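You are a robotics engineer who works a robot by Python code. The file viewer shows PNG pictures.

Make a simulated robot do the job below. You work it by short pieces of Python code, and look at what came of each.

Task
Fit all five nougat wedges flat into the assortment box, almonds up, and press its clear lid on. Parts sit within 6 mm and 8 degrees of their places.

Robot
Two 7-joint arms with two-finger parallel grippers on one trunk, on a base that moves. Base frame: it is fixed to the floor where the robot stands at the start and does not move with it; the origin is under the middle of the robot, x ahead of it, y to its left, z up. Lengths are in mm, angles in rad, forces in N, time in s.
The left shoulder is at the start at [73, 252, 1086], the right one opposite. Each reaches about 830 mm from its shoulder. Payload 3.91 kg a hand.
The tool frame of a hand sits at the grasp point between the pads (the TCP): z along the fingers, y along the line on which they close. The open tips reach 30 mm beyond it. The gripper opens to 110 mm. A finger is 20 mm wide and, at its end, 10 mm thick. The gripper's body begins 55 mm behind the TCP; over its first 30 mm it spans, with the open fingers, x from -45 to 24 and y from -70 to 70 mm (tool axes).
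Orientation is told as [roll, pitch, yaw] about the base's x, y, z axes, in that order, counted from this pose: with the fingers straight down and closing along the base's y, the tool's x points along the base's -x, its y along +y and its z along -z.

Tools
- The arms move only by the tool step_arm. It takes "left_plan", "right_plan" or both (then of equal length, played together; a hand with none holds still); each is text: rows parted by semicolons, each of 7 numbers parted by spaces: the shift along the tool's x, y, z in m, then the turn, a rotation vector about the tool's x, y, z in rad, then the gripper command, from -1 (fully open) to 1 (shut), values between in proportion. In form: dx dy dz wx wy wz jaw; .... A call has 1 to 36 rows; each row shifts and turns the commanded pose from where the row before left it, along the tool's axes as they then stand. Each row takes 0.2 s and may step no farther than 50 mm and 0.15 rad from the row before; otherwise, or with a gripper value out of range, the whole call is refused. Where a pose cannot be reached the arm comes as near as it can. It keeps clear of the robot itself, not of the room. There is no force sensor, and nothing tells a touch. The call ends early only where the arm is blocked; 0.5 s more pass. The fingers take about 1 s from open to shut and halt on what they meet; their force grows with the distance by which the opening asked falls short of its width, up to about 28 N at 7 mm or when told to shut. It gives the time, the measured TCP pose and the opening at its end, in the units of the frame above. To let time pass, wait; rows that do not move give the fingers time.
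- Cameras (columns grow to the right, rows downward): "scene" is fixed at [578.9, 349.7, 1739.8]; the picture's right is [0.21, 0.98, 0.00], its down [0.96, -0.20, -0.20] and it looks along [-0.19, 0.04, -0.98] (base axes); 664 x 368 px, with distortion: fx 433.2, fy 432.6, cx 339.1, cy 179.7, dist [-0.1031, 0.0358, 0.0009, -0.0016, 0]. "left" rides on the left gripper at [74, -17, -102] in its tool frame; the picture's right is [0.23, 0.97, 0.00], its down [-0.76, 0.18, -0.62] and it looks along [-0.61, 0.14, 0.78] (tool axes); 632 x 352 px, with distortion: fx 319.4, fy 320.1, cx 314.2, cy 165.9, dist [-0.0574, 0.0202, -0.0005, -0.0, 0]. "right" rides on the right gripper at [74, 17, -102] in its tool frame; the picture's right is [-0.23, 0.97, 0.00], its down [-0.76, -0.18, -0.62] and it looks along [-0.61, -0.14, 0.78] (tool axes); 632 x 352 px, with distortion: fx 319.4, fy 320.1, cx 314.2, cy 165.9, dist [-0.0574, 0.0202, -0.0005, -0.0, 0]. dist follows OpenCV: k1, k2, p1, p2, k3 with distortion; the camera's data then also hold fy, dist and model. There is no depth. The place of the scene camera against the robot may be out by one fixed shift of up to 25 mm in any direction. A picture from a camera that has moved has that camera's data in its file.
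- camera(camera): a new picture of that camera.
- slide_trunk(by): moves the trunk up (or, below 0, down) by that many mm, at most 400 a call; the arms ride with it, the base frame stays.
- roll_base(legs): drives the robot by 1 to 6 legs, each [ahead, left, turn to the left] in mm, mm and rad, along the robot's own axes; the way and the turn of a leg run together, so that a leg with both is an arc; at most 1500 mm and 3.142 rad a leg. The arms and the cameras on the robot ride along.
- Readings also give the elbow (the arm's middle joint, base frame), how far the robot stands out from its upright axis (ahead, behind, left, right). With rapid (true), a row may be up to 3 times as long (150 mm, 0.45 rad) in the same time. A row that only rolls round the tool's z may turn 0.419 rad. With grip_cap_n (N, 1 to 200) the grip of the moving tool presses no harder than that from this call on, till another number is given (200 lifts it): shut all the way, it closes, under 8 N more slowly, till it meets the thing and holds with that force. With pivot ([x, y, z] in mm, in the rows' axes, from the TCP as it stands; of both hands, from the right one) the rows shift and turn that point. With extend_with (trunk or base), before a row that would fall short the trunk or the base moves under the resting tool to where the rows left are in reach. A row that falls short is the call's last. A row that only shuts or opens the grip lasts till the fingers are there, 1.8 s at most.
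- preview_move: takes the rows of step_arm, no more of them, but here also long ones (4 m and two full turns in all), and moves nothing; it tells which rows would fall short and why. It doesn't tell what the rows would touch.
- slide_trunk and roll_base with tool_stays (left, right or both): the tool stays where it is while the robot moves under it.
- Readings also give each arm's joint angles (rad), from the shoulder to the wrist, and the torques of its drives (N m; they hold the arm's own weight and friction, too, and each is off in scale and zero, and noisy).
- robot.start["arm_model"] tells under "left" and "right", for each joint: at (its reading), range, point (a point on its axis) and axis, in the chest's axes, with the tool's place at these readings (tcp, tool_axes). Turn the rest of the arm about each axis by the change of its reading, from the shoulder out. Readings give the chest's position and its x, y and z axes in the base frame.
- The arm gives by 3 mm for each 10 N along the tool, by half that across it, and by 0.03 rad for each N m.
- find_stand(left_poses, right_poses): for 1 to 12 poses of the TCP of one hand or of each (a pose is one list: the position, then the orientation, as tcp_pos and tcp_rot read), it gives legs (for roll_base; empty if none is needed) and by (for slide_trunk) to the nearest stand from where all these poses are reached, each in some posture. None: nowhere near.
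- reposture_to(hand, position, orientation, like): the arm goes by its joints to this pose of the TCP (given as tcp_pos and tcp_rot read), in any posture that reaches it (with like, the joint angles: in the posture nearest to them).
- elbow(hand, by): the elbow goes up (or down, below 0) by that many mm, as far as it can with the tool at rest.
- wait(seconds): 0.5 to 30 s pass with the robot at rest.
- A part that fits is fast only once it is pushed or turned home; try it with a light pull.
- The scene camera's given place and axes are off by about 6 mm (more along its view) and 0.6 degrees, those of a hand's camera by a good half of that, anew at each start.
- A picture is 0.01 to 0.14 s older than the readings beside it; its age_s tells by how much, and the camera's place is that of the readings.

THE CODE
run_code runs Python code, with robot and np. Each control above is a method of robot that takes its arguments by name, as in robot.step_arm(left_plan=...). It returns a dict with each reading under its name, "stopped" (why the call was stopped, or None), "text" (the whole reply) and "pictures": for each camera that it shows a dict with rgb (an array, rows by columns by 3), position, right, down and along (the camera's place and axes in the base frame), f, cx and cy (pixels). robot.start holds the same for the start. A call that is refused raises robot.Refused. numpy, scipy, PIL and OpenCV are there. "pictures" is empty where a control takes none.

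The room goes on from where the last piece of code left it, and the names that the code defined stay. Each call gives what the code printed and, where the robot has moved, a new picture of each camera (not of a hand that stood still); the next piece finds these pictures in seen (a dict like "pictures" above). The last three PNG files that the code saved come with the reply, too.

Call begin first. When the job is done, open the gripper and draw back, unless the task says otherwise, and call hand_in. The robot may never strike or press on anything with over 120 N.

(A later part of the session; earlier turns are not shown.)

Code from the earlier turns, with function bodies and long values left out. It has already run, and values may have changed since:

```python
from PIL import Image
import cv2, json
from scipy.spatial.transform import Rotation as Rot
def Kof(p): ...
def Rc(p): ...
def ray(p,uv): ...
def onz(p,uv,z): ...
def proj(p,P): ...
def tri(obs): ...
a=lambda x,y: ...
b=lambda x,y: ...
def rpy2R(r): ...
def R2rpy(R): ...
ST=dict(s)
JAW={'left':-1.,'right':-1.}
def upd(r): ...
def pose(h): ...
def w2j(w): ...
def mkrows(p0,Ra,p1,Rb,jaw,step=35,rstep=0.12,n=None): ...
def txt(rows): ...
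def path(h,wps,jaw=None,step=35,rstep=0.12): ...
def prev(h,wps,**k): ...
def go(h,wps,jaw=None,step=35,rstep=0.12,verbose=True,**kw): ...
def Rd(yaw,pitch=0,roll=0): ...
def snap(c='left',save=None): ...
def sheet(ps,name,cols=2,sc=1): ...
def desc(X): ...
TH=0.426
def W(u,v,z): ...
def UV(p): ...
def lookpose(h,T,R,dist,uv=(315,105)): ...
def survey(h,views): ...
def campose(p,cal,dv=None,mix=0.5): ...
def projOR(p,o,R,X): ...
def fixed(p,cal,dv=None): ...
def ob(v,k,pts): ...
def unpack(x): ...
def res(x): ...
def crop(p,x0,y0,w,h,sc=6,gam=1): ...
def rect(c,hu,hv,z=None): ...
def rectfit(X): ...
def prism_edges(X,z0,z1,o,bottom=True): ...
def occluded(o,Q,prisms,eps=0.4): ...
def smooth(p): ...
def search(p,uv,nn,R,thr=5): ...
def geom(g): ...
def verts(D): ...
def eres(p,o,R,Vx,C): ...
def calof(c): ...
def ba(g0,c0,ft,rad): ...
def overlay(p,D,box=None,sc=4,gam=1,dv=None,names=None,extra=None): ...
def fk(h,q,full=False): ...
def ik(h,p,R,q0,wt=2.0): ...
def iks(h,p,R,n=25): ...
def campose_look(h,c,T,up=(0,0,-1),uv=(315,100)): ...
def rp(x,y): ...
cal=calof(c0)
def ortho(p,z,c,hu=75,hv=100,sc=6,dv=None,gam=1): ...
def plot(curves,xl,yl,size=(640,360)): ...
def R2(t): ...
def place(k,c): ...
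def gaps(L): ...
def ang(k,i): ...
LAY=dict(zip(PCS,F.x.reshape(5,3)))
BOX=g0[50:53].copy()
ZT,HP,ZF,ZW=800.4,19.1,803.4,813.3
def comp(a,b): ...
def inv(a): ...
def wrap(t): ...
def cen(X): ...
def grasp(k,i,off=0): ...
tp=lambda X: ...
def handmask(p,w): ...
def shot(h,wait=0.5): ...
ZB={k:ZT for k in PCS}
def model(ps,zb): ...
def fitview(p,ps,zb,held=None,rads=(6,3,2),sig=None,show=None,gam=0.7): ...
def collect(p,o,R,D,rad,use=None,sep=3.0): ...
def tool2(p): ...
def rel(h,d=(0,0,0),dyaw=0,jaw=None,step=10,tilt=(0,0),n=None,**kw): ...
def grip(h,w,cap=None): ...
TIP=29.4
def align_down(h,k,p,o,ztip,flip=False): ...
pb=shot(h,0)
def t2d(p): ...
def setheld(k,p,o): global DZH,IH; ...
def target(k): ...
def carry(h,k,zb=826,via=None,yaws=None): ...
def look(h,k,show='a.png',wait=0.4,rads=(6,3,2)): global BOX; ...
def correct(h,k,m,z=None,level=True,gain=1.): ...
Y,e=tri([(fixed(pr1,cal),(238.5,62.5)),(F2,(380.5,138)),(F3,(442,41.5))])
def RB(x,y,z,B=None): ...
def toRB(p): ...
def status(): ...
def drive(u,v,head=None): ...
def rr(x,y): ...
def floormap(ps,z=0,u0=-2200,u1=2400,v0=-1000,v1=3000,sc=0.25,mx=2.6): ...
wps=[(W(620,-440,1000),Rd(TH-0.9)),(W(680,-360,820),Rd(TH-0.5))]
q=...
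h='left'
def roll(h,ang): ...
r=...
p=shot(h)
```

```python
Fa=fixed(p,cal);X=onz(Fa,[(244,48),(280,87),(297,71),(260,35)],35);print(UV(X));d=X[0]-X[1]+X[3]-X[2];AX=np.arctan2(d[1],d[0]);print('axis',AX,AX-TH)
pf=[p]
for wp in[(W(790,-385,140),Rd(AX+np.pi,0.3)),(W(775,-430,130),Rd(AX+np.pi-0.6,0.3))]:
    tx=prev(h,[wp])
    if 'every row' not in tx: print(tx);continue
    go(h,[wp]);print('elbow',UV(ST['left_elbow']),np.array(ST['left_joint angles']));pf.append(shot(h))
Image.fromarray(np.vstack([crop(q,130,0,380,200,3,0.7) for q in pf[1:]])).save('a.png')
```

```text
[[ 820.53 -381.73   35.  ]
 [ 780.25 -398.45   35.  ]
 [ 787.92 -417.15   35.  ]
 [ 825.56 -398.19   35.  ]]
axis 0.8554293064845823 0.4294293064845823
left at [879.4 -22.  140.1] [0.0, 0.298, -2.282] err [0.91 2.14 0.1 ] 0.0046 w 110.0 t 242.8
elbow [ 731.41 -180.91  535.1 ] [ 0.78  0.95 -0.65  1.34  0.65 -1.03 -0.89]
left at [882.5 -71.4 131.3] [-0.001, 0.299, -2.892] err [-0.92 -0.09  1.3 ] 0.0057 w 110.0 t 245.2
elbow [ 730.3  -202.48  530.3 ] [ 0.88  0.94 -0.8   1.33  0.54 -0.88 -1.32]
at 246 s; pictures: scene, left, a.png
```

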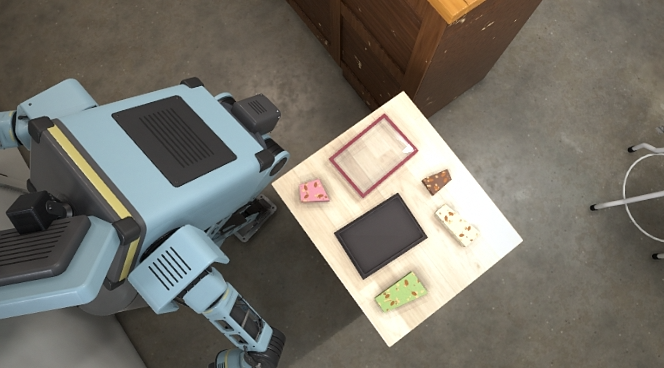

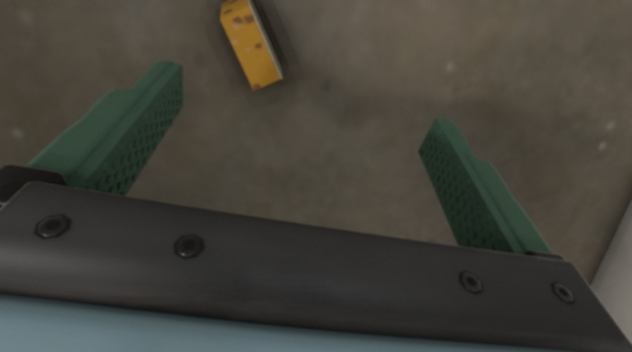

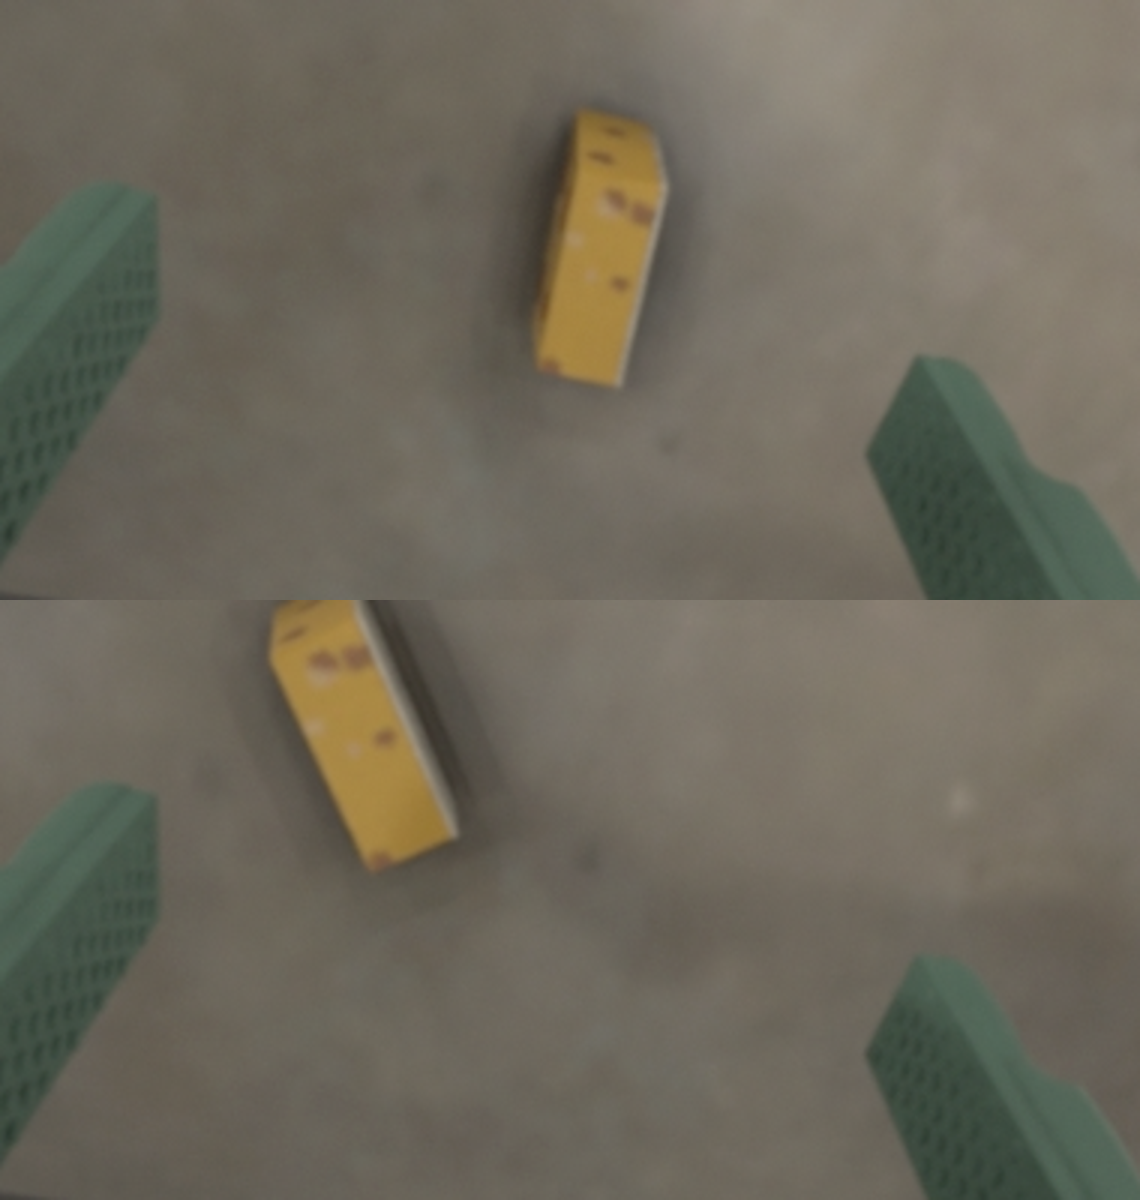

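```python
Ff=[fixed(q,cal) for q in pf];c3=lambda x,y:(130+x/3-.5,y/3-.5)
pts=[[(280,87),c3(535,370),c3(374,275)],[(297,71),c3(623,388),c3(459,234)],[(257.5,29),c3(668,186),c3(362,14)],[(240,44),c3(573,168),c3(269,52)]]
XT=[]
for pp in pts:
    X,e=tri(list(zip(Ff,pp)));print(UV(X),e);XT.append(X)
XT=np.array(XT);d=XT[3]-XT[0]+XT[2]-XT[1];AX=np.arctan2(d[1],d[0]);C_=XT.mean(0);print(AX,UV(C_))
for pt in(0.2,0.3,0.4):
  for z in(45,35,28):
    R=Rd(AX+np.pi,pt);tipc=np.r_[C_[:2]+2*np.array([np.cos(AX),np.sin(AX)]),z-20];T=tipc-R[:,2]*22
    q,e=ik(h,T,R,np.array(ST['left_joint angles']),0.5);print(pt,z,T,q,round(e,1),prev(h,[(T-R[:,2]*50,R),(T,R)])[:150])
```

```text
[ 779.76 -398.31   33.13] [0.4, 0.3, 0.9]
[ 788.56 -416.86   35.58] [0.8, 0.8, 0.7]
[ 830.51 -397.33   31.83] [0.8, 0.3, 1.2]
[ 822.7  -378.65   31.87] [2.8, 2.9, 0.7]
0.8584868597802692 [ 805.38 -397.79   33.1 ]
0.2 45 [896.23 -31.22  46.56] [ 1.01  0.64 -0.66  0.64  0.79 -0.73 -1.34] 0.0 every row is in reach
0.2 35 [896.23 -31.22  36.56] [ 1.06  0.59 -0.64  0.5   0.81 -0.68 -1.43] 0.0 every row is in reach
0.2 28 [896.23 -31.22  29.56] [ 1.12  0.53 -0.61  0.35  0.83 -0.63 -1.53] 0.0 every row is in reach
0.3 45 [894.84 -32.83  46.02] [ 1.02  0.62 -0.69  0.65  0.62 -0.77 -1.18] 0.0 every row is in reach
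0.3 35 [894.84 -32.83  36.02] [ 1.07  0.57 -0.71  0.53  0.65 -0.71 -1.23] 0.0 every row is in reach
0.3 28 [894.84 -32.83  29.02] [ 1.12  0.52 -0.7   0.39  0.67 -0.66 -1.3 ] 0.0 every row is in reach
0.4 45 [893.49 -34.4   45.26] [ 1.05  0.59 -0.75  0.64  0.49 -0.81 -1.04] 0.0 every row is in reach
0.4 35 [893.49 -34.4   35.26] [ 1.1   0.54 -0.76  0.5   0.51 -0.75 -1.08] 0.0 every row is in reach
0.4 28 [893.49 -34.4   28.26] [ 1.15  0.48 -0.77  0.34  0.53 -0.68 -1.14] 0.0 every row is in reach
at 246 s; pictures: scene
```

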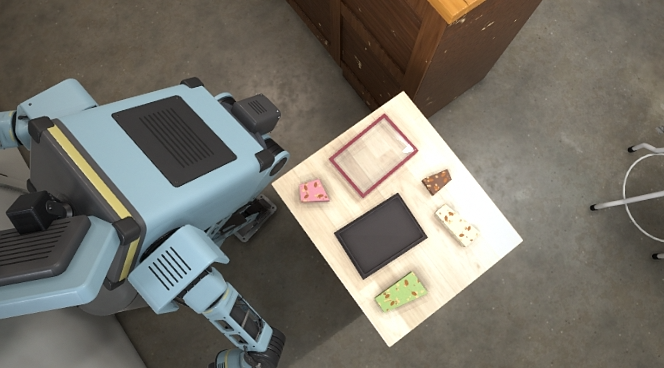

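```python
R=Rd(AX+np.pi,0.3);T=np.r_[C_[:2]+2*np.array([np.cos(AX),np.sin(AX)]),17]-R[:,2]*22
go(h,[(T-R[:,2]*70,R),(T-R[:,2]*40,R)],jaw=w2j(56),step=20);p=shot(h);tp_,Q=tool2(p);print('top corners in tool',(XT-tp_)@Q)
im=crop(p,130,0,380,220,3,0.7).copy()
for u_ in proj(fixed(p,cal),XT): cv2.circle(im,(int((u_[0]-130+.5)*3),int((u_[1]+.5)*3)),4,(0,255,255))
Image.fromarray(im).save('a.png')
```

```text
left at [887.6 -42.1  76.5] [0.004, 0.296, -2.279] err [ 0.49 -0.32  0.27] 0.0063 w 59.9 t 247.8
top corners in tool [[-19.03 -10.46  40.12]
 [-18.2   10.07  37.86]
 [ 24.96  10.1   54.95]
 [ 25.77 -10.13  55.12]]
at 248 s; pictures: scene, left, a.png
```

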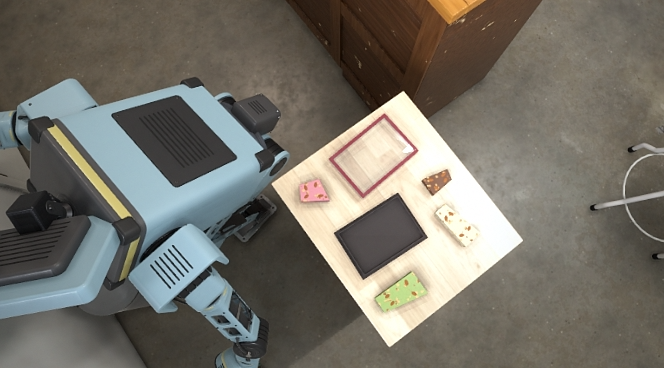

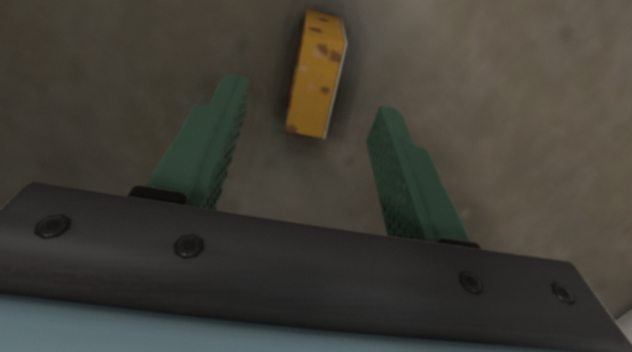

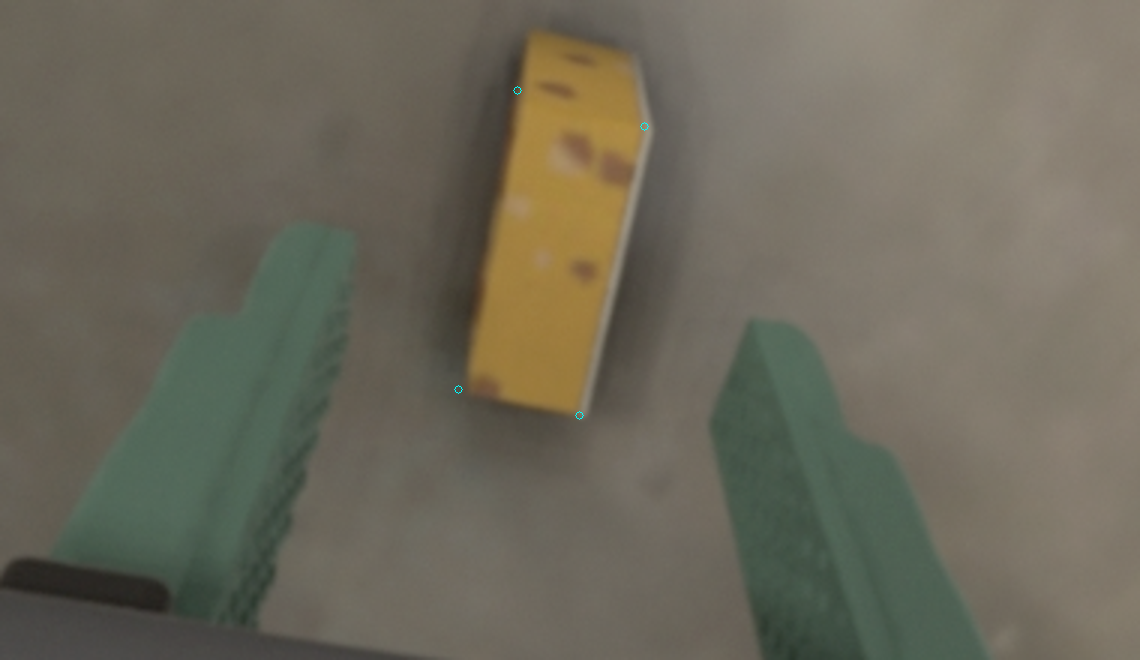

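```python
rel(h,R[:,2]*40+R[:,1]*0.7,step=10);grip(h,None,14);q1=shot(h)
rel(h,[0,0,15],step=8);q2=shot(h)
for i in range(3): upd(robot.wait(seconds=1.0));print(ST['left_grip_width'])
q3=shot(h,0);rel(h,[-5,-10,30],0.1,step=15);q4=shot(h)
Image.fromarray(np.hstack([crop(q,230,0,170,230,2,0.7) for q in(q1,q2,q3,q4)])).save('a.png')
```

```text
left [894.2, -35.0, 36.0] [0.002, 0.296, -2.279] w 55.9
grip 19.6 None
left [895.5, -34.9, 53.0] [0.002, 0.296, -2.279] w 19.6
19.6
19.6
19.6
left [890.0, -41.9, 82.6] [0.002, 0.298, -2.186] w 19.6
at 258 s; pictures: scene, left, a.png
```

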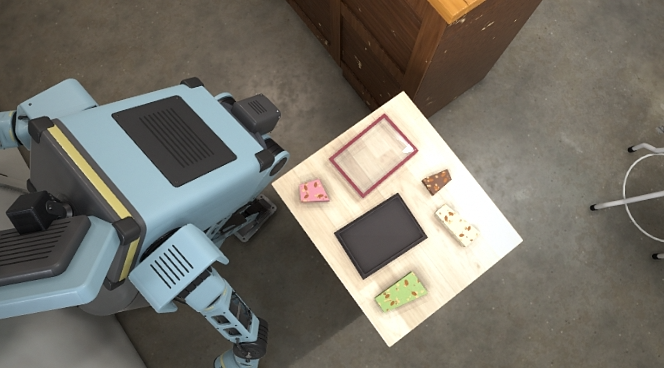

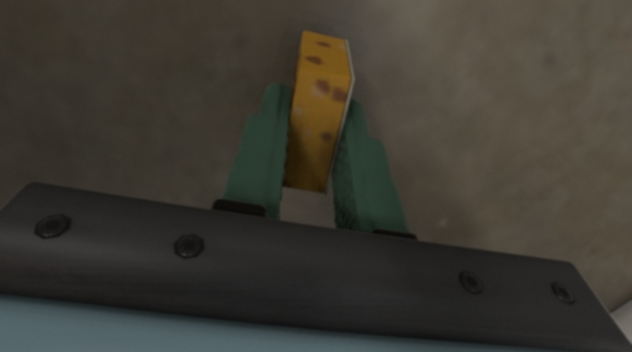

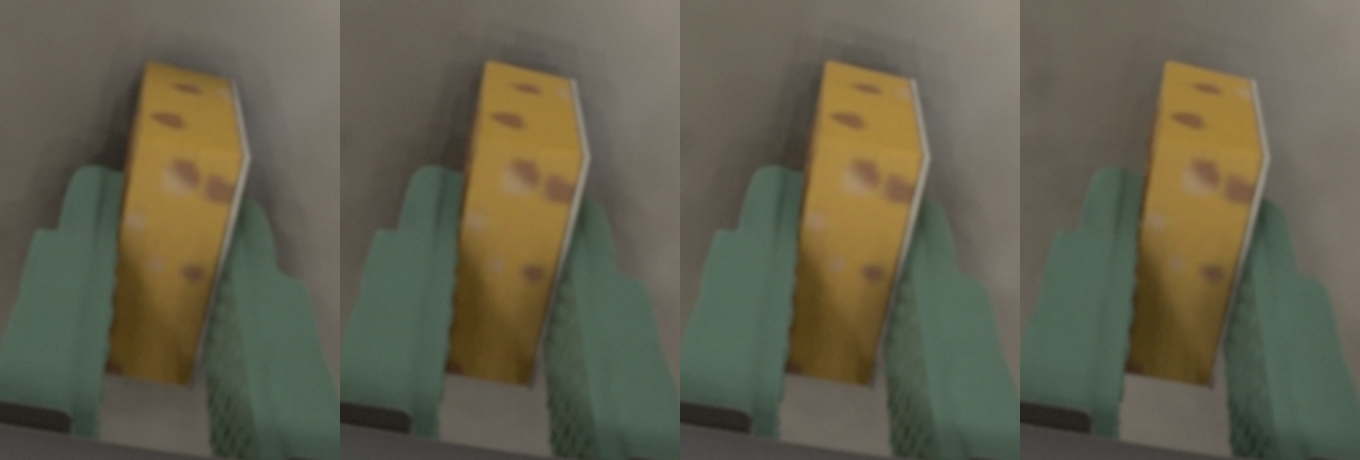

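```python
def held(h,w):
    ok=abs(ST[h+'_grip_width']-w)<2.5
    if not ok: print('LOST?',ST[h+'_grip_width'])
    return ok
go(h,[(W(760,-410,210),Rd(3.015,0.35))],step=20,rstep=0.08);assert held(h,19.6)
for by in(200,150):
    r=upd(robot.slide_trunk(by=by));print(r['stopped'],UV(ST['left_tcp_pos']),UV(ST['left_elbow']));assert held(h,19.6)
for wp in[(W(740,-440,780),Rd(2.9,0.3)),(W(660,-470,960),Rd(2.6,0.1))]:
    tx=prev(h,[wp])
    if 'every row' not in tx: print(tx);break
    go(h,[wp],step=25);print('elbow',UV(ST['left_elbow']),np.array(ST['left_joint angles']));assert held(h,19.6)
status()
```

```text
left at [860.5 -60.3 211. ] [0.001, 0.352, 3.016] err [-1. -1.  1.] 0.0023 w 19.6 t 261.6
None [ 756.59 -410.98  409.1 ] [ 757.32 -142.7   782.8 ]
None [ 757.61 -409.46  559.  ] [ 751.22 -132.91  919.5 ]
left at [857.8 -94.4 780.8] [0.0, 0.302, 2.905] err [2.11 0.48 0.8 ] 0.0054 w 19.6 t 269.4
elbow [ 791.62 -120.82 1037.2 ] [ 0.87  1.45 -0.65  2.04  1.02 -1.29 -1.74]
left at [ 795.1 -157.5  959.3] [-0.002, 0.098, 2.597] err [-0.13 -2.24 -0.7 ] 0.004 w 19.6 t 271.5
elbow [ 778.4  -204.65 1027.5 ] [ 1.5   1.22 -0.63  2.04  1.45 -1.94 -1.99]
base uv [200.52 -84.95] head -1.431 out [517.0, 307.0, 635.0, 470.0] chest [  58.75    0.36 1094.3 ] travel [-350.0, 164.0]
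  left tcp [ 658.95 -471.98  959.3 ] rb [447.14 400.04 959.3 ] elbow [ 778.4  -204.65 1027.5 ] rb [ 199.05  555.57 1027.5 ] [ 1.5   1.22 -0.63  2.04  1.45 -1.94 -1.99]
  right tcp [ 134.56 -572.47 1192.9 ] rb [ 473.57 -133.24 1192.9 ] elbow [-141.72 -499.37 1178.3 ] rb [ 362.68 -396.64 1178.3 ] [ 2.38  0.52 -0.98  1.84 -1.56  2.01 -2.03]
at 271 s; pictures: scene, right, left
```

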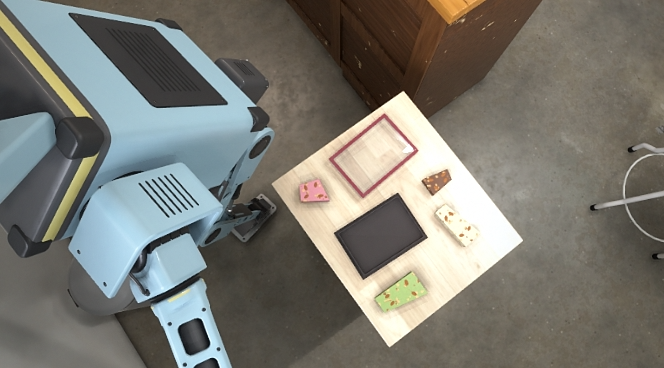

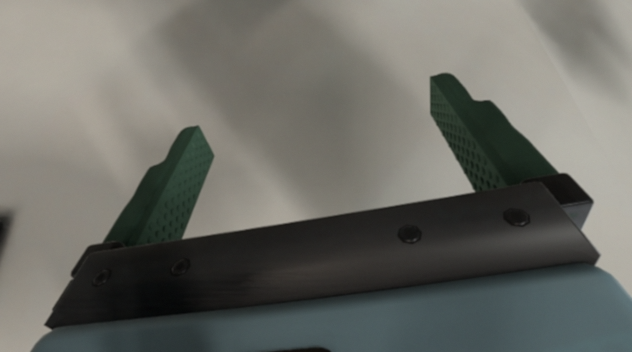

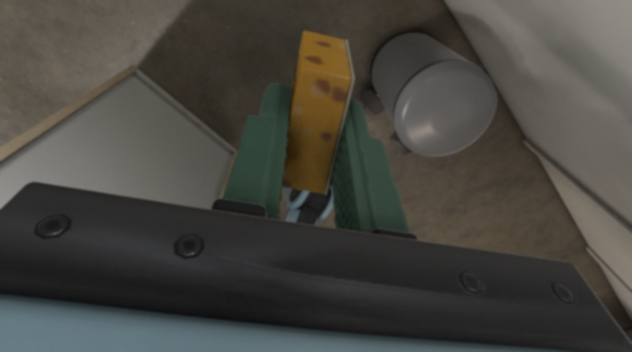

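```python
hd=ST['robot x, y, heading'][2]
wps=[(RB(500,200,1020),Rd(hd-1.9,0))];print(prev(h,wps));go(h,wps,step=25);assert held(h,19.6);status()
r=drive(20,-55);assert held(h,19.6)
r=drive(100,-55,0.0);assert held(h,19.6)
r=drive(140,150,0.0);assert held(h,19.6)
```

```text
every row is in reach
left at [ 656.5 -309.7 1022.6] [-0.003, -0.005, -2.906] err [ 1.92 -0.34  2.6 ] 0.0059 w 19.6 t 273.8
base uv [200.56 -84.86] head -1.431 out [559.0, 308.0, 523.0, 468.0] chest [  58.2     0.24 1090.1 ] travel [-350.0, 164.0]
  left tcp [ 469.85 -553.31 1022.6 ] rb [ 501.4   201.39 1022.6 ] elbow [ 693.7  -360.81 1121.2 ] rb [ 341.97  449.88 1121.2 ] [ 2.23  0.72 -1.33  1.79  1.74 -1.86 -0.8 ]
  right tcp [ 135.53 -572.03 1193.  ] rb [ 473.36 -132.27 1193.  ] elbow [-142.07 -499.65 1180.3 ] rb [ 363.   -397.08 1180.3 ] [ 2.39  0.51 -0.98  1.84 -1.56  2.02 -2.04]
[[-54.728826875334306, -174.6350449397136, 0]] None
base uv [ 22.05 -55.47] head -1.433 out [559.0, 307.0, 524.0, 468.0] chest [  58.58    2.83 1089.9 ] travel [-344.0, 170.0]
  left tcp [ 296.19 -521.94 1021.5 ] rb [ 499.71  207.47 1021.5 ] elbow [ 518.29 -327.   1119.  ] rb [ 337.12  454.24 1119.  ] [ 2.23  0.72 -1.33  1.79  1.73 -1.86 -0.79]
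  right tcp [ -38.84 -541.99 1192.6 ] rb [ 473.55 -127.14 1192.6 ] elbow [-314.85 -469.01 1180.1 ] rb [ 363.35 -390.51 1180.1 ] [ 2.39  0.51 -0.98  1.84 -1.56  2.02 -2.04]
[[0, 0, 1.4329999999999998], [77.95087268736413, 0.4688740173367328, 0]] None
base uv [101.72 -55.82] head 0.007 out [560.0, 307.0, 523.0, 468.0] chest [  58.17   -1.66 1090.2 ] travel [-344.0, 170.0]
  left tcp [ 600.37  148.37 1021.3 ] rb [ 500.06  200.7  1021.3 ] elbow [ 438.7   398.54 1119.5 ] rb [ 340.14  451.99 1119.5 ] [ 2.23  0.72 -1.33  1.79  1.73 -1.86 -0.79]
  right tcp [ 575.63 -184.67 1191.  ] rb [ 473.   -132.16 1191.  ] elbow [ 466.72 -447.67 1177.2 ] rb [ 362.24 -394.39 1177.2 ] [ 2.39  0.51 -0.98  1.84 -1.56  2.02 -2.04]
[[39.71683630588679, 205.55142658366475, 0]] None
base uv [139.41 147.25] head 0.005 out [559.0, 307.0, 524.0, 468.0] chest [  59.15    2.74 1091.1 ] travel [-344.0, 170.0]
  left tcp [ 637.24  355.22 1020.9 ] rb [ 498.87  205.48 1020.9 ] elbow [ 476.66  601.27 1118.8 ] rb [ 339.52  452.32 1118.8 ] [ 2.23  0.72 -1.33  1.8   1.73 -1.86 -0.79]
  right tcp [ 614.3   19.6 1190.9] rb [ 474.25 -130.02 1190.9 ] elbow [ 502.98 -242.41 1178.8 ] rb [ 361.62 -391.48 1178.8 ] [ 2.39  0.51 -0.98  1.84 -1.56  2.02 -2.04]
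at 284 s; pictures: scene, right, left
```

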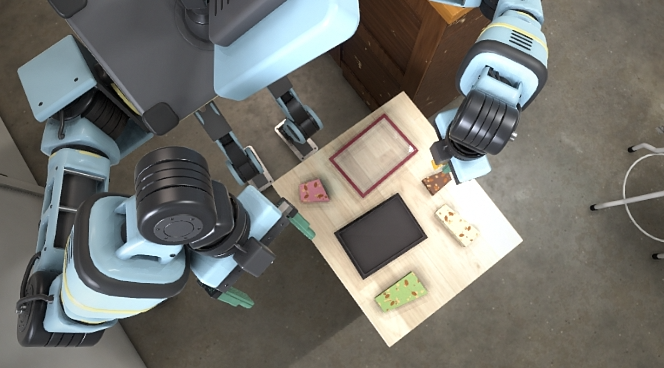

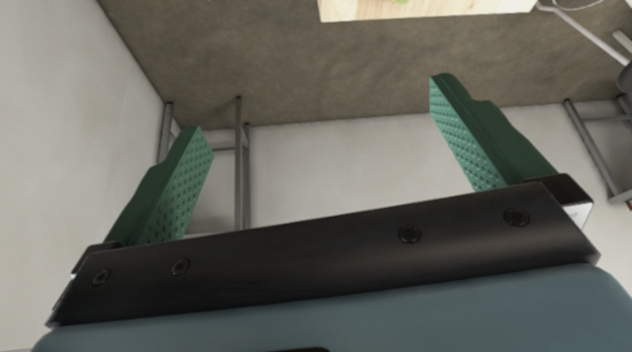

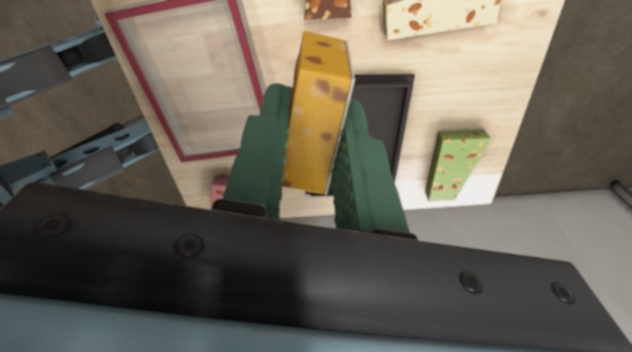

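```python
wps=[(W(560,-80,1050),Rd(TH+0.5,-0.3)),(W(630,10,890),Rd(TH+1.05,-0.45))];print(prev('right',wps));go('right',wps);print(ST['right_joint angles'])
Xy=place('yel',comp(BOX,LAY['yel']));ab=Xy[1]-Xy[0];ab/=np.linalg.norm(ab);yaw=np.arctan2(ab[1],ab[0]);nrm=np.array([-ab[1],ab[0]]);print(yaw)
Tset=Xy[1]-ab*(14.3+10)-nrm*12
wps=[(W(650,280,980),Rd(-0.5,0.1)),(np.r_[Tset,920],Rd(yaw,0.297)),(np.r_[Tset,865],Rd(yaw,0.297))];print(prev(h,wps));go(h,wps,step=20);assert held(h,19.6)
p=shot(h);pr=shot('right',0)
m_=p['mask'].copy();m_[:200,280:365]=True;p['mask']=m_
o=fitview(p,{'box':BOX},ZB,show='a.png');Image.fromarray(np.rot90(crop(pr,130,0,400,220,3),2)).save('b.png')
```

```text
every row is in reach
right at [571.1 268.8 890.6] [0.005, -0.449, 1.474] err [ 1.54 -0.64  0.6 ] 0.0046 w 110.0 t 286.5
[1.876, 0.873, -1.361, 2.082, -1.752, 1.223, -2.985]
0.4610982763916485
every row is in reach
left at [556.4 465.1 865.3] [-0.004, 0.296, 0.461] err [-0.8   0.61  0.3 ] 0.0041 w 19.6 t 291.0
  box n=73 rms=0.13 d=[-0.11  0.1 ] -0.0deg sd=[0.21 0.16]
  cam dz,tilt,held dz [ 0.28 -0.03  0.13  0.  ]
at 292 s; pictures: scene, right, left, a.png, b.png
```

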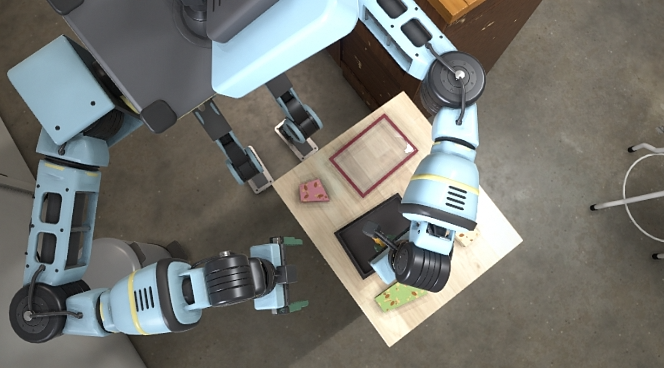

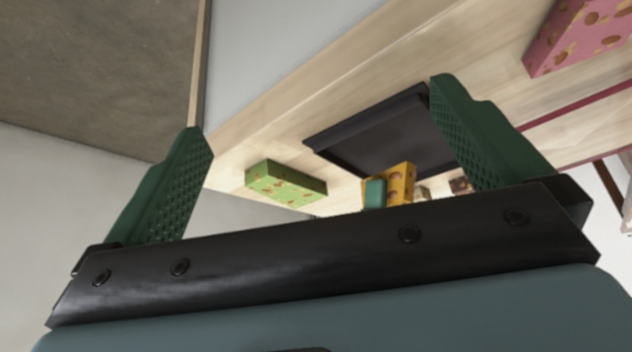

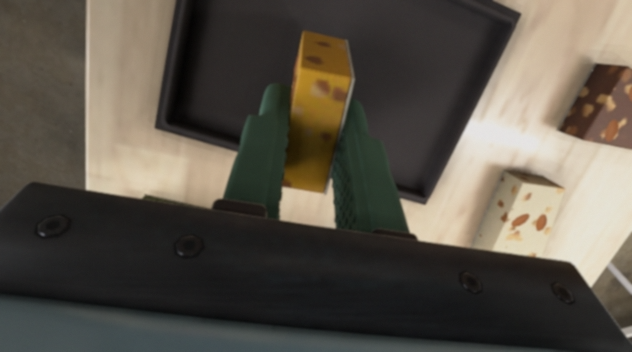

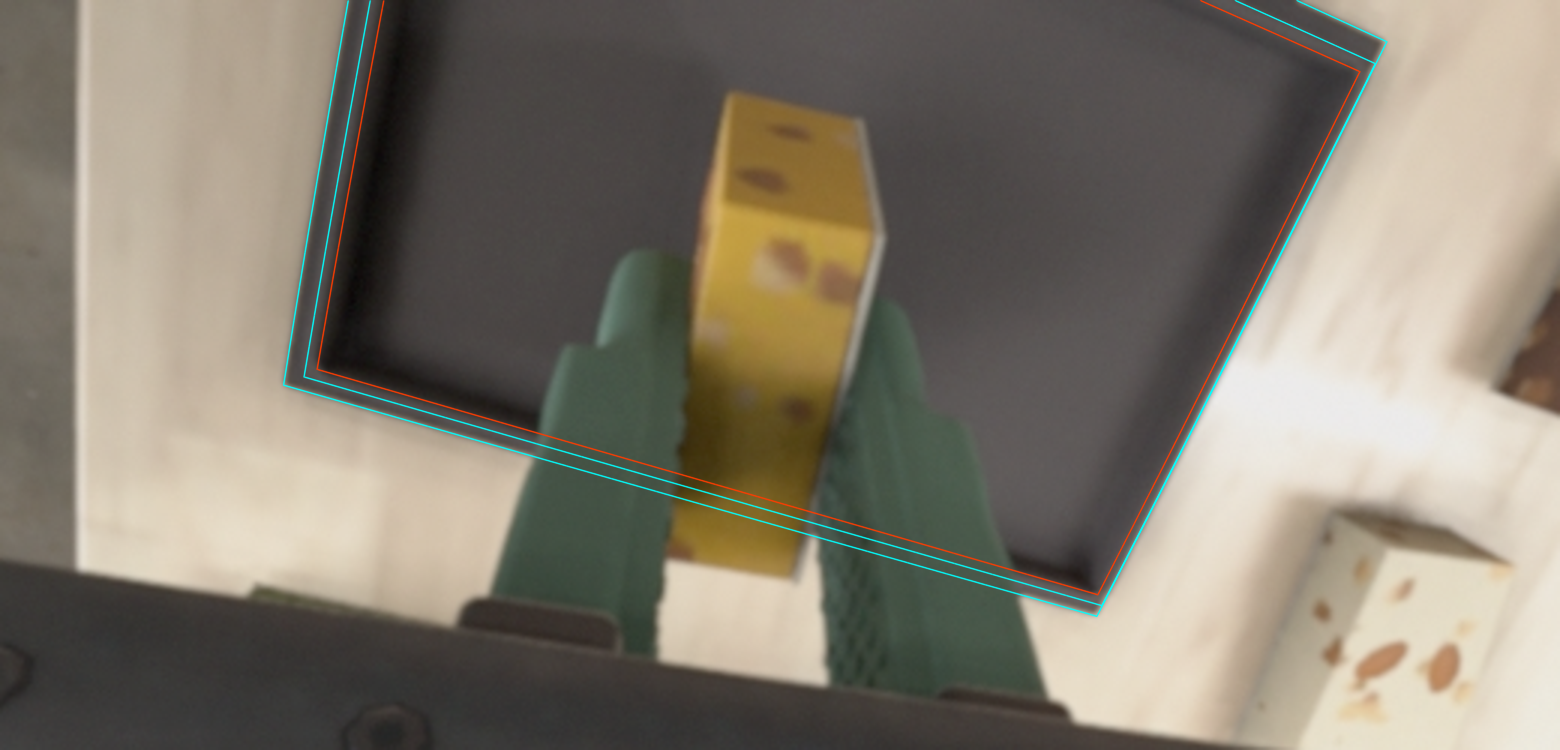

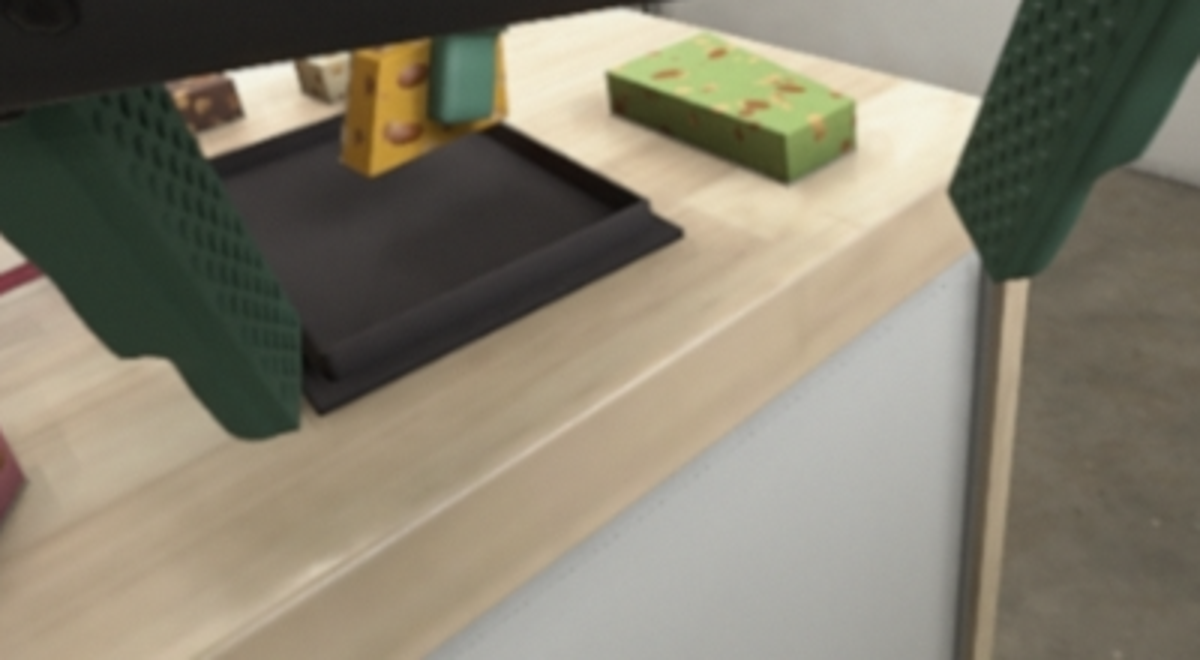

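```python
z=tool2(p)[0][2]+0.2;rel(h,[0,0,846-z],step=6);rel(h,[0,0,-3.7],step=2);p1=shot(h);pr1=shot('right',0)
grip(h,40);grip(h,70)
ctr=np.r_[Tset-ab*9,0]
go(h,[(np.r_[Tset,862],None),(ctr+[0,0,ZF+29.5+TIP],Rd(yaw))],step=10,rstep=0.08)
p2=shot(h);pr2=shot('right',0)
Image.fromarray(np.vstack([np.hstack([crop(q,210,0,220,220,3,0.7) for q in(p1,p2)]),np.hstack([np.rot90(crop(q,260,60,220,160,3,0.7),2) for q in(pr1,pr2)])])).save('a.png')
```

```text
left [556.7, 463.8, 845.1] [-0.006, 0.298, 0.46] w 19.6
left [559.1, 465.9, 842.0] [-0.006, 0.298, 0.458] w 19.6
grip 40.3 None
grip 69.6 None
left at [547.9 458.1 861.4] [0.002, 0.004, 0.461] err [-1.24 -2.39 -0.9 ] 0.0045 w 69.6 t 296.9
at 297 s; pictures: scene, left, a.png
```

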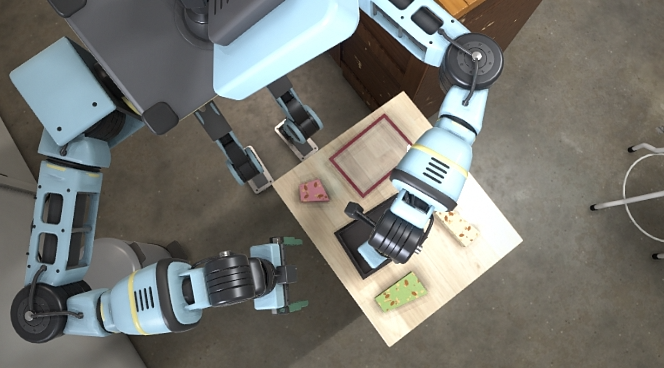

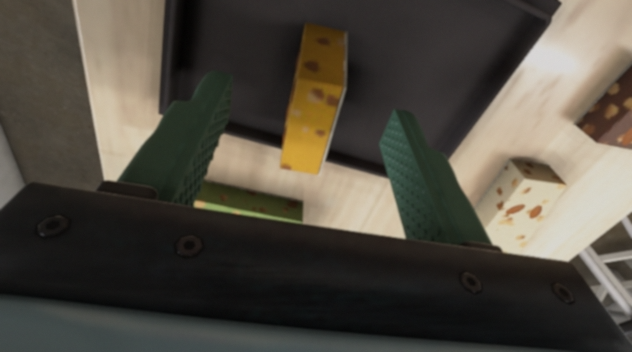

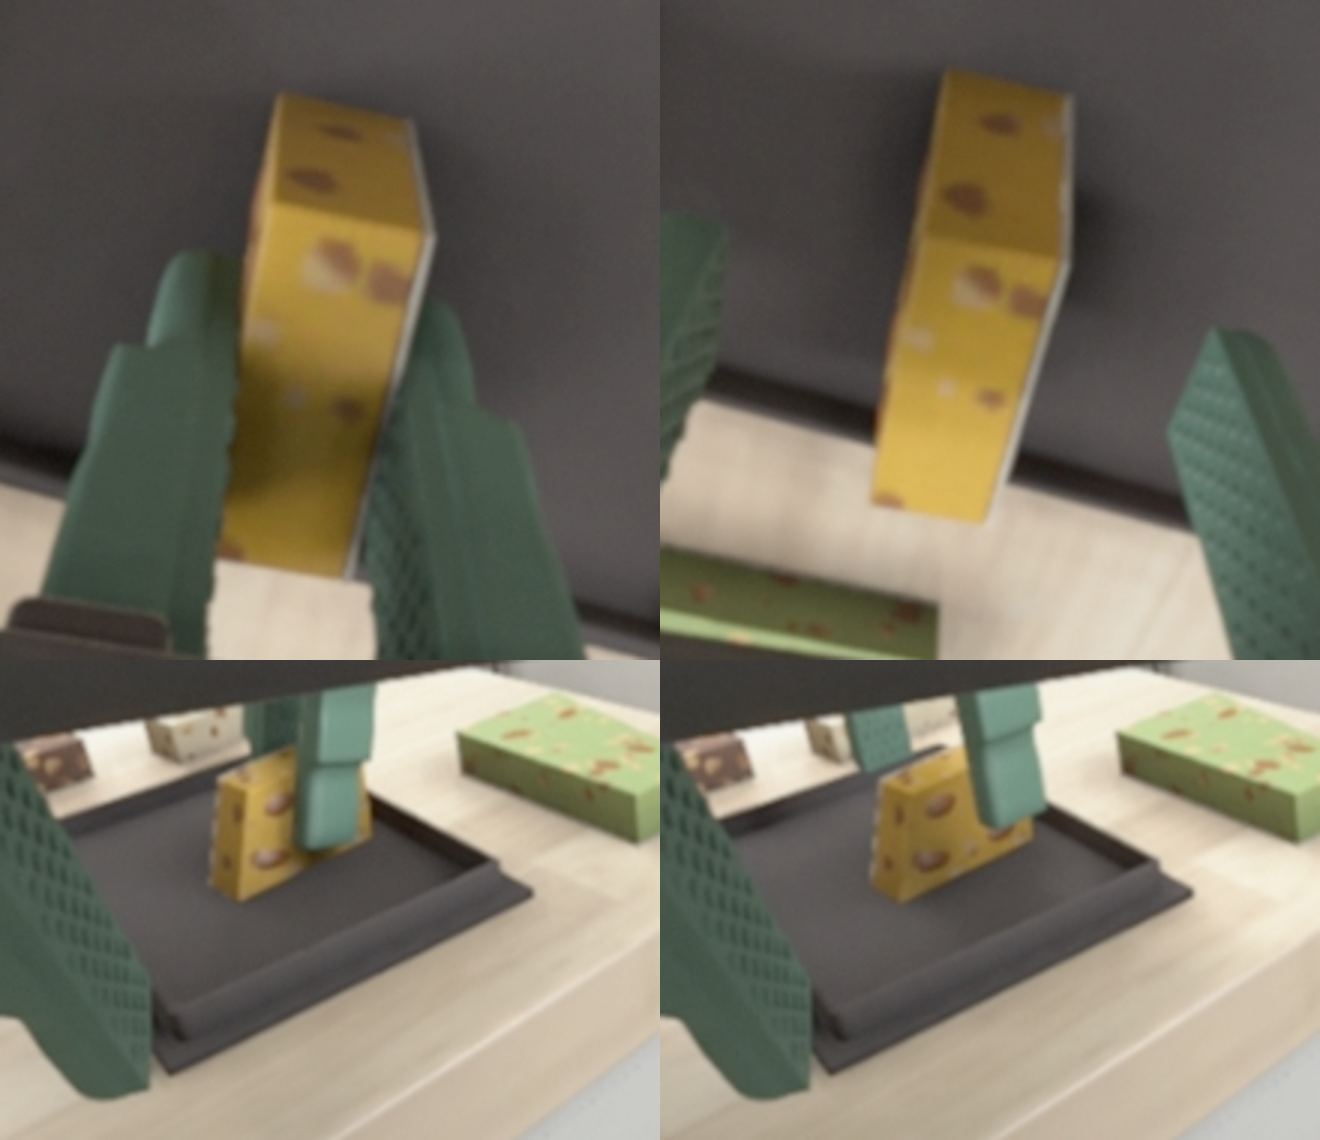

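```python
rel(h,np.r_[nrm*22,0],step=10);rel(h,np.r_[nrm*28,0],step=3)
p2=shot(h);pr2=shot('right',0)
Image.fromarray(np.hstack([crop(p2,160,0,220,220,3,0.7),np.rot90(crop(pr2,260,0,220,220,3,0.7),2)])).save('a.png')
```

```text
left [539.5, 476.9, 862.1] [0.0, 0.004, 0.461] w 69.6
left [525.3, 503.4, 862.3] [0.0, 0.004, 0.461] w 69.6
at 301 s; pictures: scene, left, a.png
```

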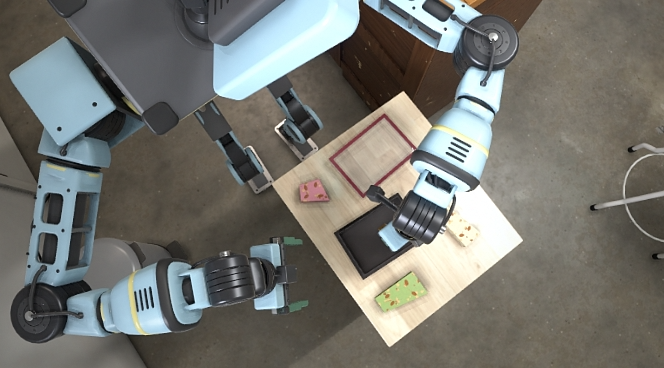

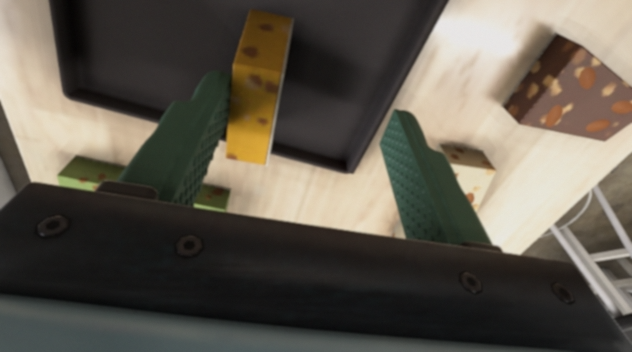

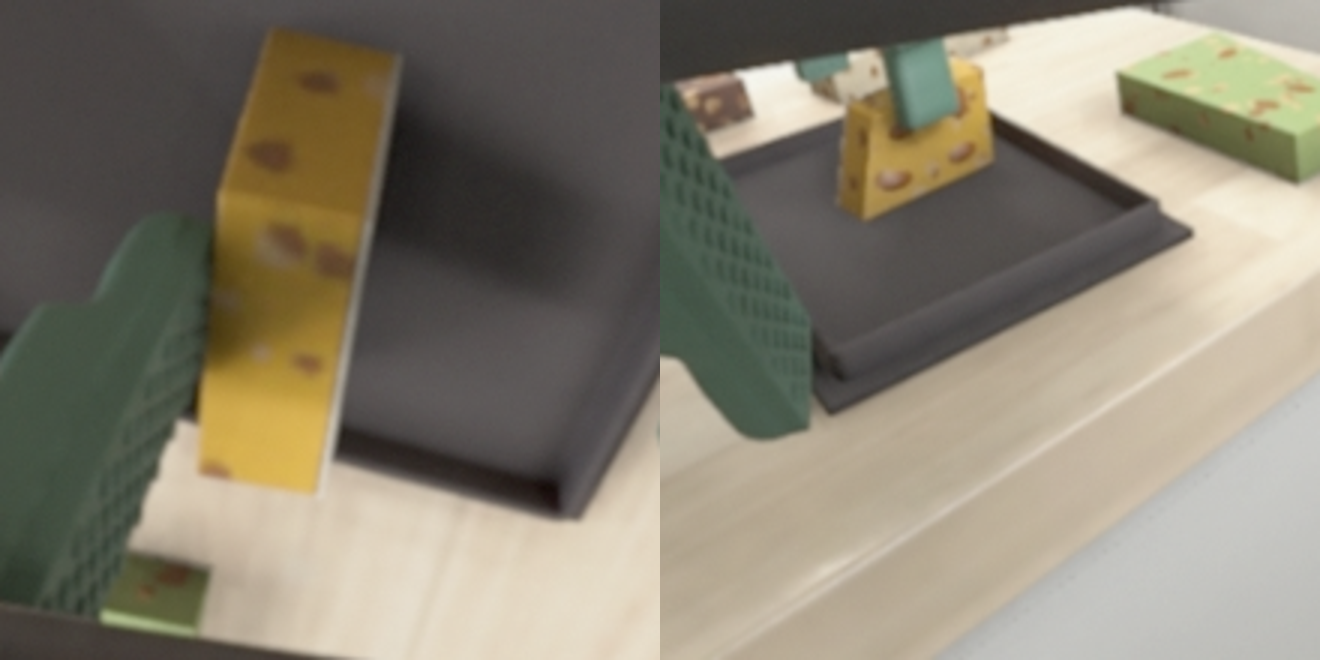

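```python
Fp=fixed(p2,cal);c3=lambda x,y:(160+x/3-.5,y/3-.5)
Xt=np.vstack([onz(Fp,[c3(198,477),c3(326,495)],ZF+35.8),onz(Fp,[c3(370,222),c3(219,190)],ZF+33.9)]);print(Xt);cc=Xt.mean(0);d=Xt[0]-Xt[3]+Xt[1]-Xt[2];y2=np.arctan2(d[1],d[0]);print(y2,np.linalg.norm(Xt[0]-Xt[1]),np.linalg.norm(Xt[0]-Xt[3]))
tp_,Q=tool2(p2);rel(h,np.r_[cc[:2]-ab*2-tp_[:2],0],y2-R2rpy(Q)[2]);rel(h,[0,0,ZF+24+TIP-tp_[2]]);grip(h,None,12)
rel(h,[0,0,3]);rel(h,np.r_[Tset-ab*5-(cc[:2]-ab*2),0],yaw-y2,step=6);rel(h,[0,0,-2]);assert held(h,19.6)
pv=np.array([0,10,TIP+24.]);n=10
rows=[[0,0,0,0.85/n,0,0,1]]*n
p_,R_=pose(h);Rn=R_@Rot.from_rotvec([0.85,0,0]).as_matrix();print('tcp after',p_+R_@pv-Rn@pv-p_,nrm)
print(robot.preview_move(left_plan=txt(rows),pivot=list(pv))['text'])
```

```text
[[567.63 486.37 839.2 ]
 [557.95 503.88 839.2 ]
 [517.97 483.12 837.3 ]
 [526.73 465.49 837.3 ]]
0.4753913324592039 20.002372933834454 45.96225992487199
left [541.6, 482.6, 860.8] [0.004, 0.005, 0.47] w 69.6
left [541.0, 484.0, 856.0] [0.001, 0.004, 0.47] w 69.6
grip 19.3 None
left [541.0, 482.7, 859.6] [0.001, 0.004, 0.469] w 19.2
left [551.7, 462.1, 859.5] [0.003, 0.006, 0.463] w 19.2
left [552.9, 462.6, 858.1] [0.003, 0.006, 0.463] w 19.2
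tcp after [-19.51  38.94 -10.51] [-0.44  0.9 ]
every row is in reach
at 308 s; pictures: scene, left
```

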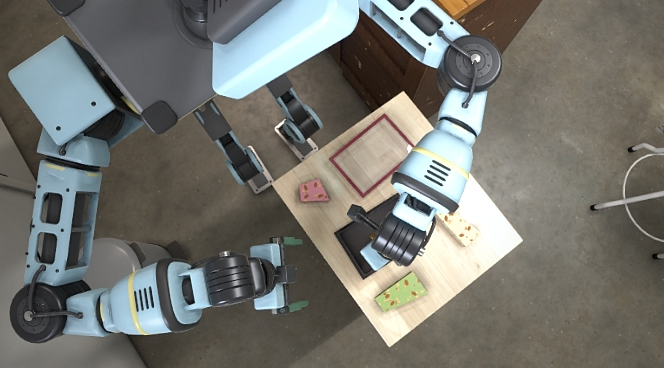

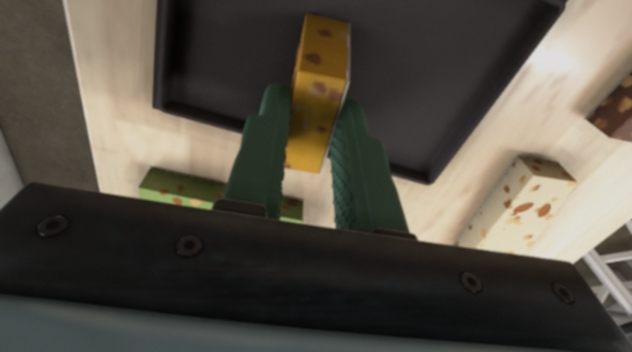

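```python
for i in range(2):
    r=upd(robot.step_arm(left_plan=txt([[0,0,0,0.075,0,0,1]]*5),pivot=list(pv)));el=UV(ST['left_elbow']);print(r['stopped'],ST['left_tcp_pos'],ST['left_tcp_rot'],el)
    assert el[0]>490 or el[2]>1080
pa=shot('right');grip(h,25)
p_,R_=pose(h);rel(h,-R_[:,2]*16,step=3);rel(h,-R_[:,2]*10+[0,0,25],step=10);pb=shot('right')
go(h,[(np.r_[pose(h)[0][:2],900],None),(np.r_[545,488,875],Rd(yaw))],jaw=w2j(56));p2=shot(h)
Image.fromarray(np.hstack([np.rot90(crop(q,260,0,220,220,3,0.7),2) for q in(pa,pb)])).save('a.png')
```

```text
None [543.1, 481.0, 858.0] [-0.372, -0.001, 0.459] [ 518.03  536.59 1048.7 ]
None [535.9, 497.5, 849.8] [-0.749, 0.0, 0.46] [ 478.08  587.45 1002.8 ]
Traceback (most recent call last):
  File "code68", line 4, in <module>
    assert el[0]>490 or el[2]>1080
           ^^^^^^^^^^^^^^^^^^^^^^^
AssertionError
at 311 s; pictures: scene, left
```

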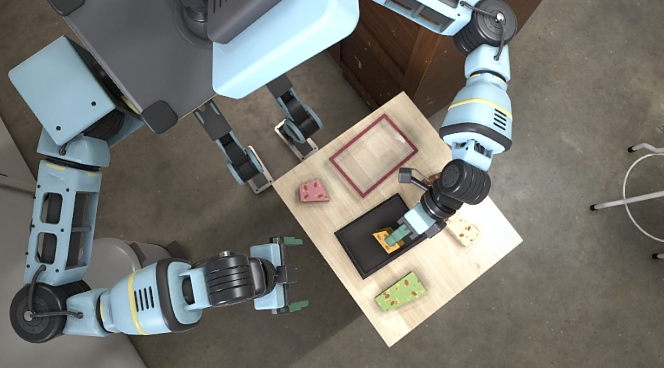

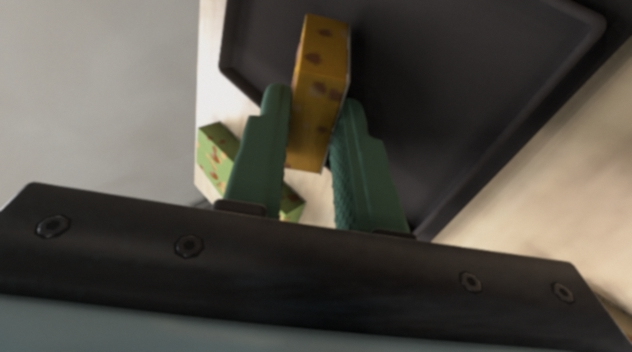

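```python
print(ST['left_joint torques'],ST['left_joint angles'])
r=upd(robot.elbow(hand='left',by=110));print(r['stopped'],UV(ST['left_elbow']),ST['left_tcp_pos'],ST['left_joint torques'],ST['left_joint angles'])
def clearance():
    pts=UV(fk('left',ST['left_joint angles'],True)[2]);L_=np.vstack([np.linspace(pts[1],pts[3],20),np.linspace(pts[3],pts[5],20)])
    def db(lo,hi): return np.linalg.norm(np.maximum(0,np.maximum(np.array(lo)-L_,L_-np.array(hi))),axis=1).min()
    return round(db([-810,575,0],[405,978,968])),round(db([275,630,0],[335,795,1040]))
print(clearance())
```

```text
[16.11, -0.43, 8.54, 1.41, 0.55, 0.43, -0.1] [1.784, 0.667, -1.388, 1.609, 1.819, -0.977, 0.787]
None [ 499.56  573.31 1109.7 ] [535.9, 495.8, 848.7] [16.56, -1.55, 8.44, -1.47, 0.3, 0.09, -0.01] [2.253, 0.609, -2.063, 1.616, 2.384, -0.625, 0.511]
(143, 147)
at 313 s; pictures: scene
```

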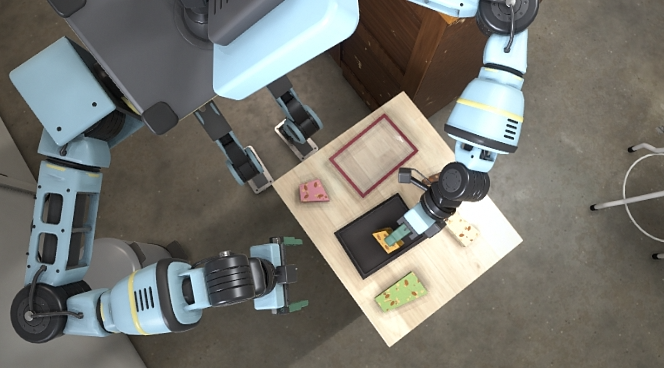

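```python
pa=shot('right',0);grip(h,25)
p_,R_=pose(h);rel(h,-R_[:,2]*16,step=3);print(clearance());rel(h,[0,0,25],step=10);pb=shot('right')
go(h,[(np.r_[545,488,900],Rd(yaw)),(np.r_[545,488,875],Rd(yaw))],jaw=w2j(56));p2=shot(h);print(clearance())
Image.fromarray(np.hstack([np.rot90(crop(q,260,0,220,220,3,0.7),2) for q in(pa,pb)])).save('a.png')
```

```text
grip 25.4 None
left [530.3, 505.9, 863.2] [-0.747, 0.004, 0.46] w 25.4
(144, 141)
left [532.0, 508.6, 888.2] [-0.747, 0.002, 0.462] w 25.4
left at [542.5 484.2 874.9] [-0.002, -0.004, 0.46] err [-2.5 -3.8 -0.1] 0.0046 w 56.6 t 319.3
(209, 229)
at 320 s; pictures: scene, left, a.png
```

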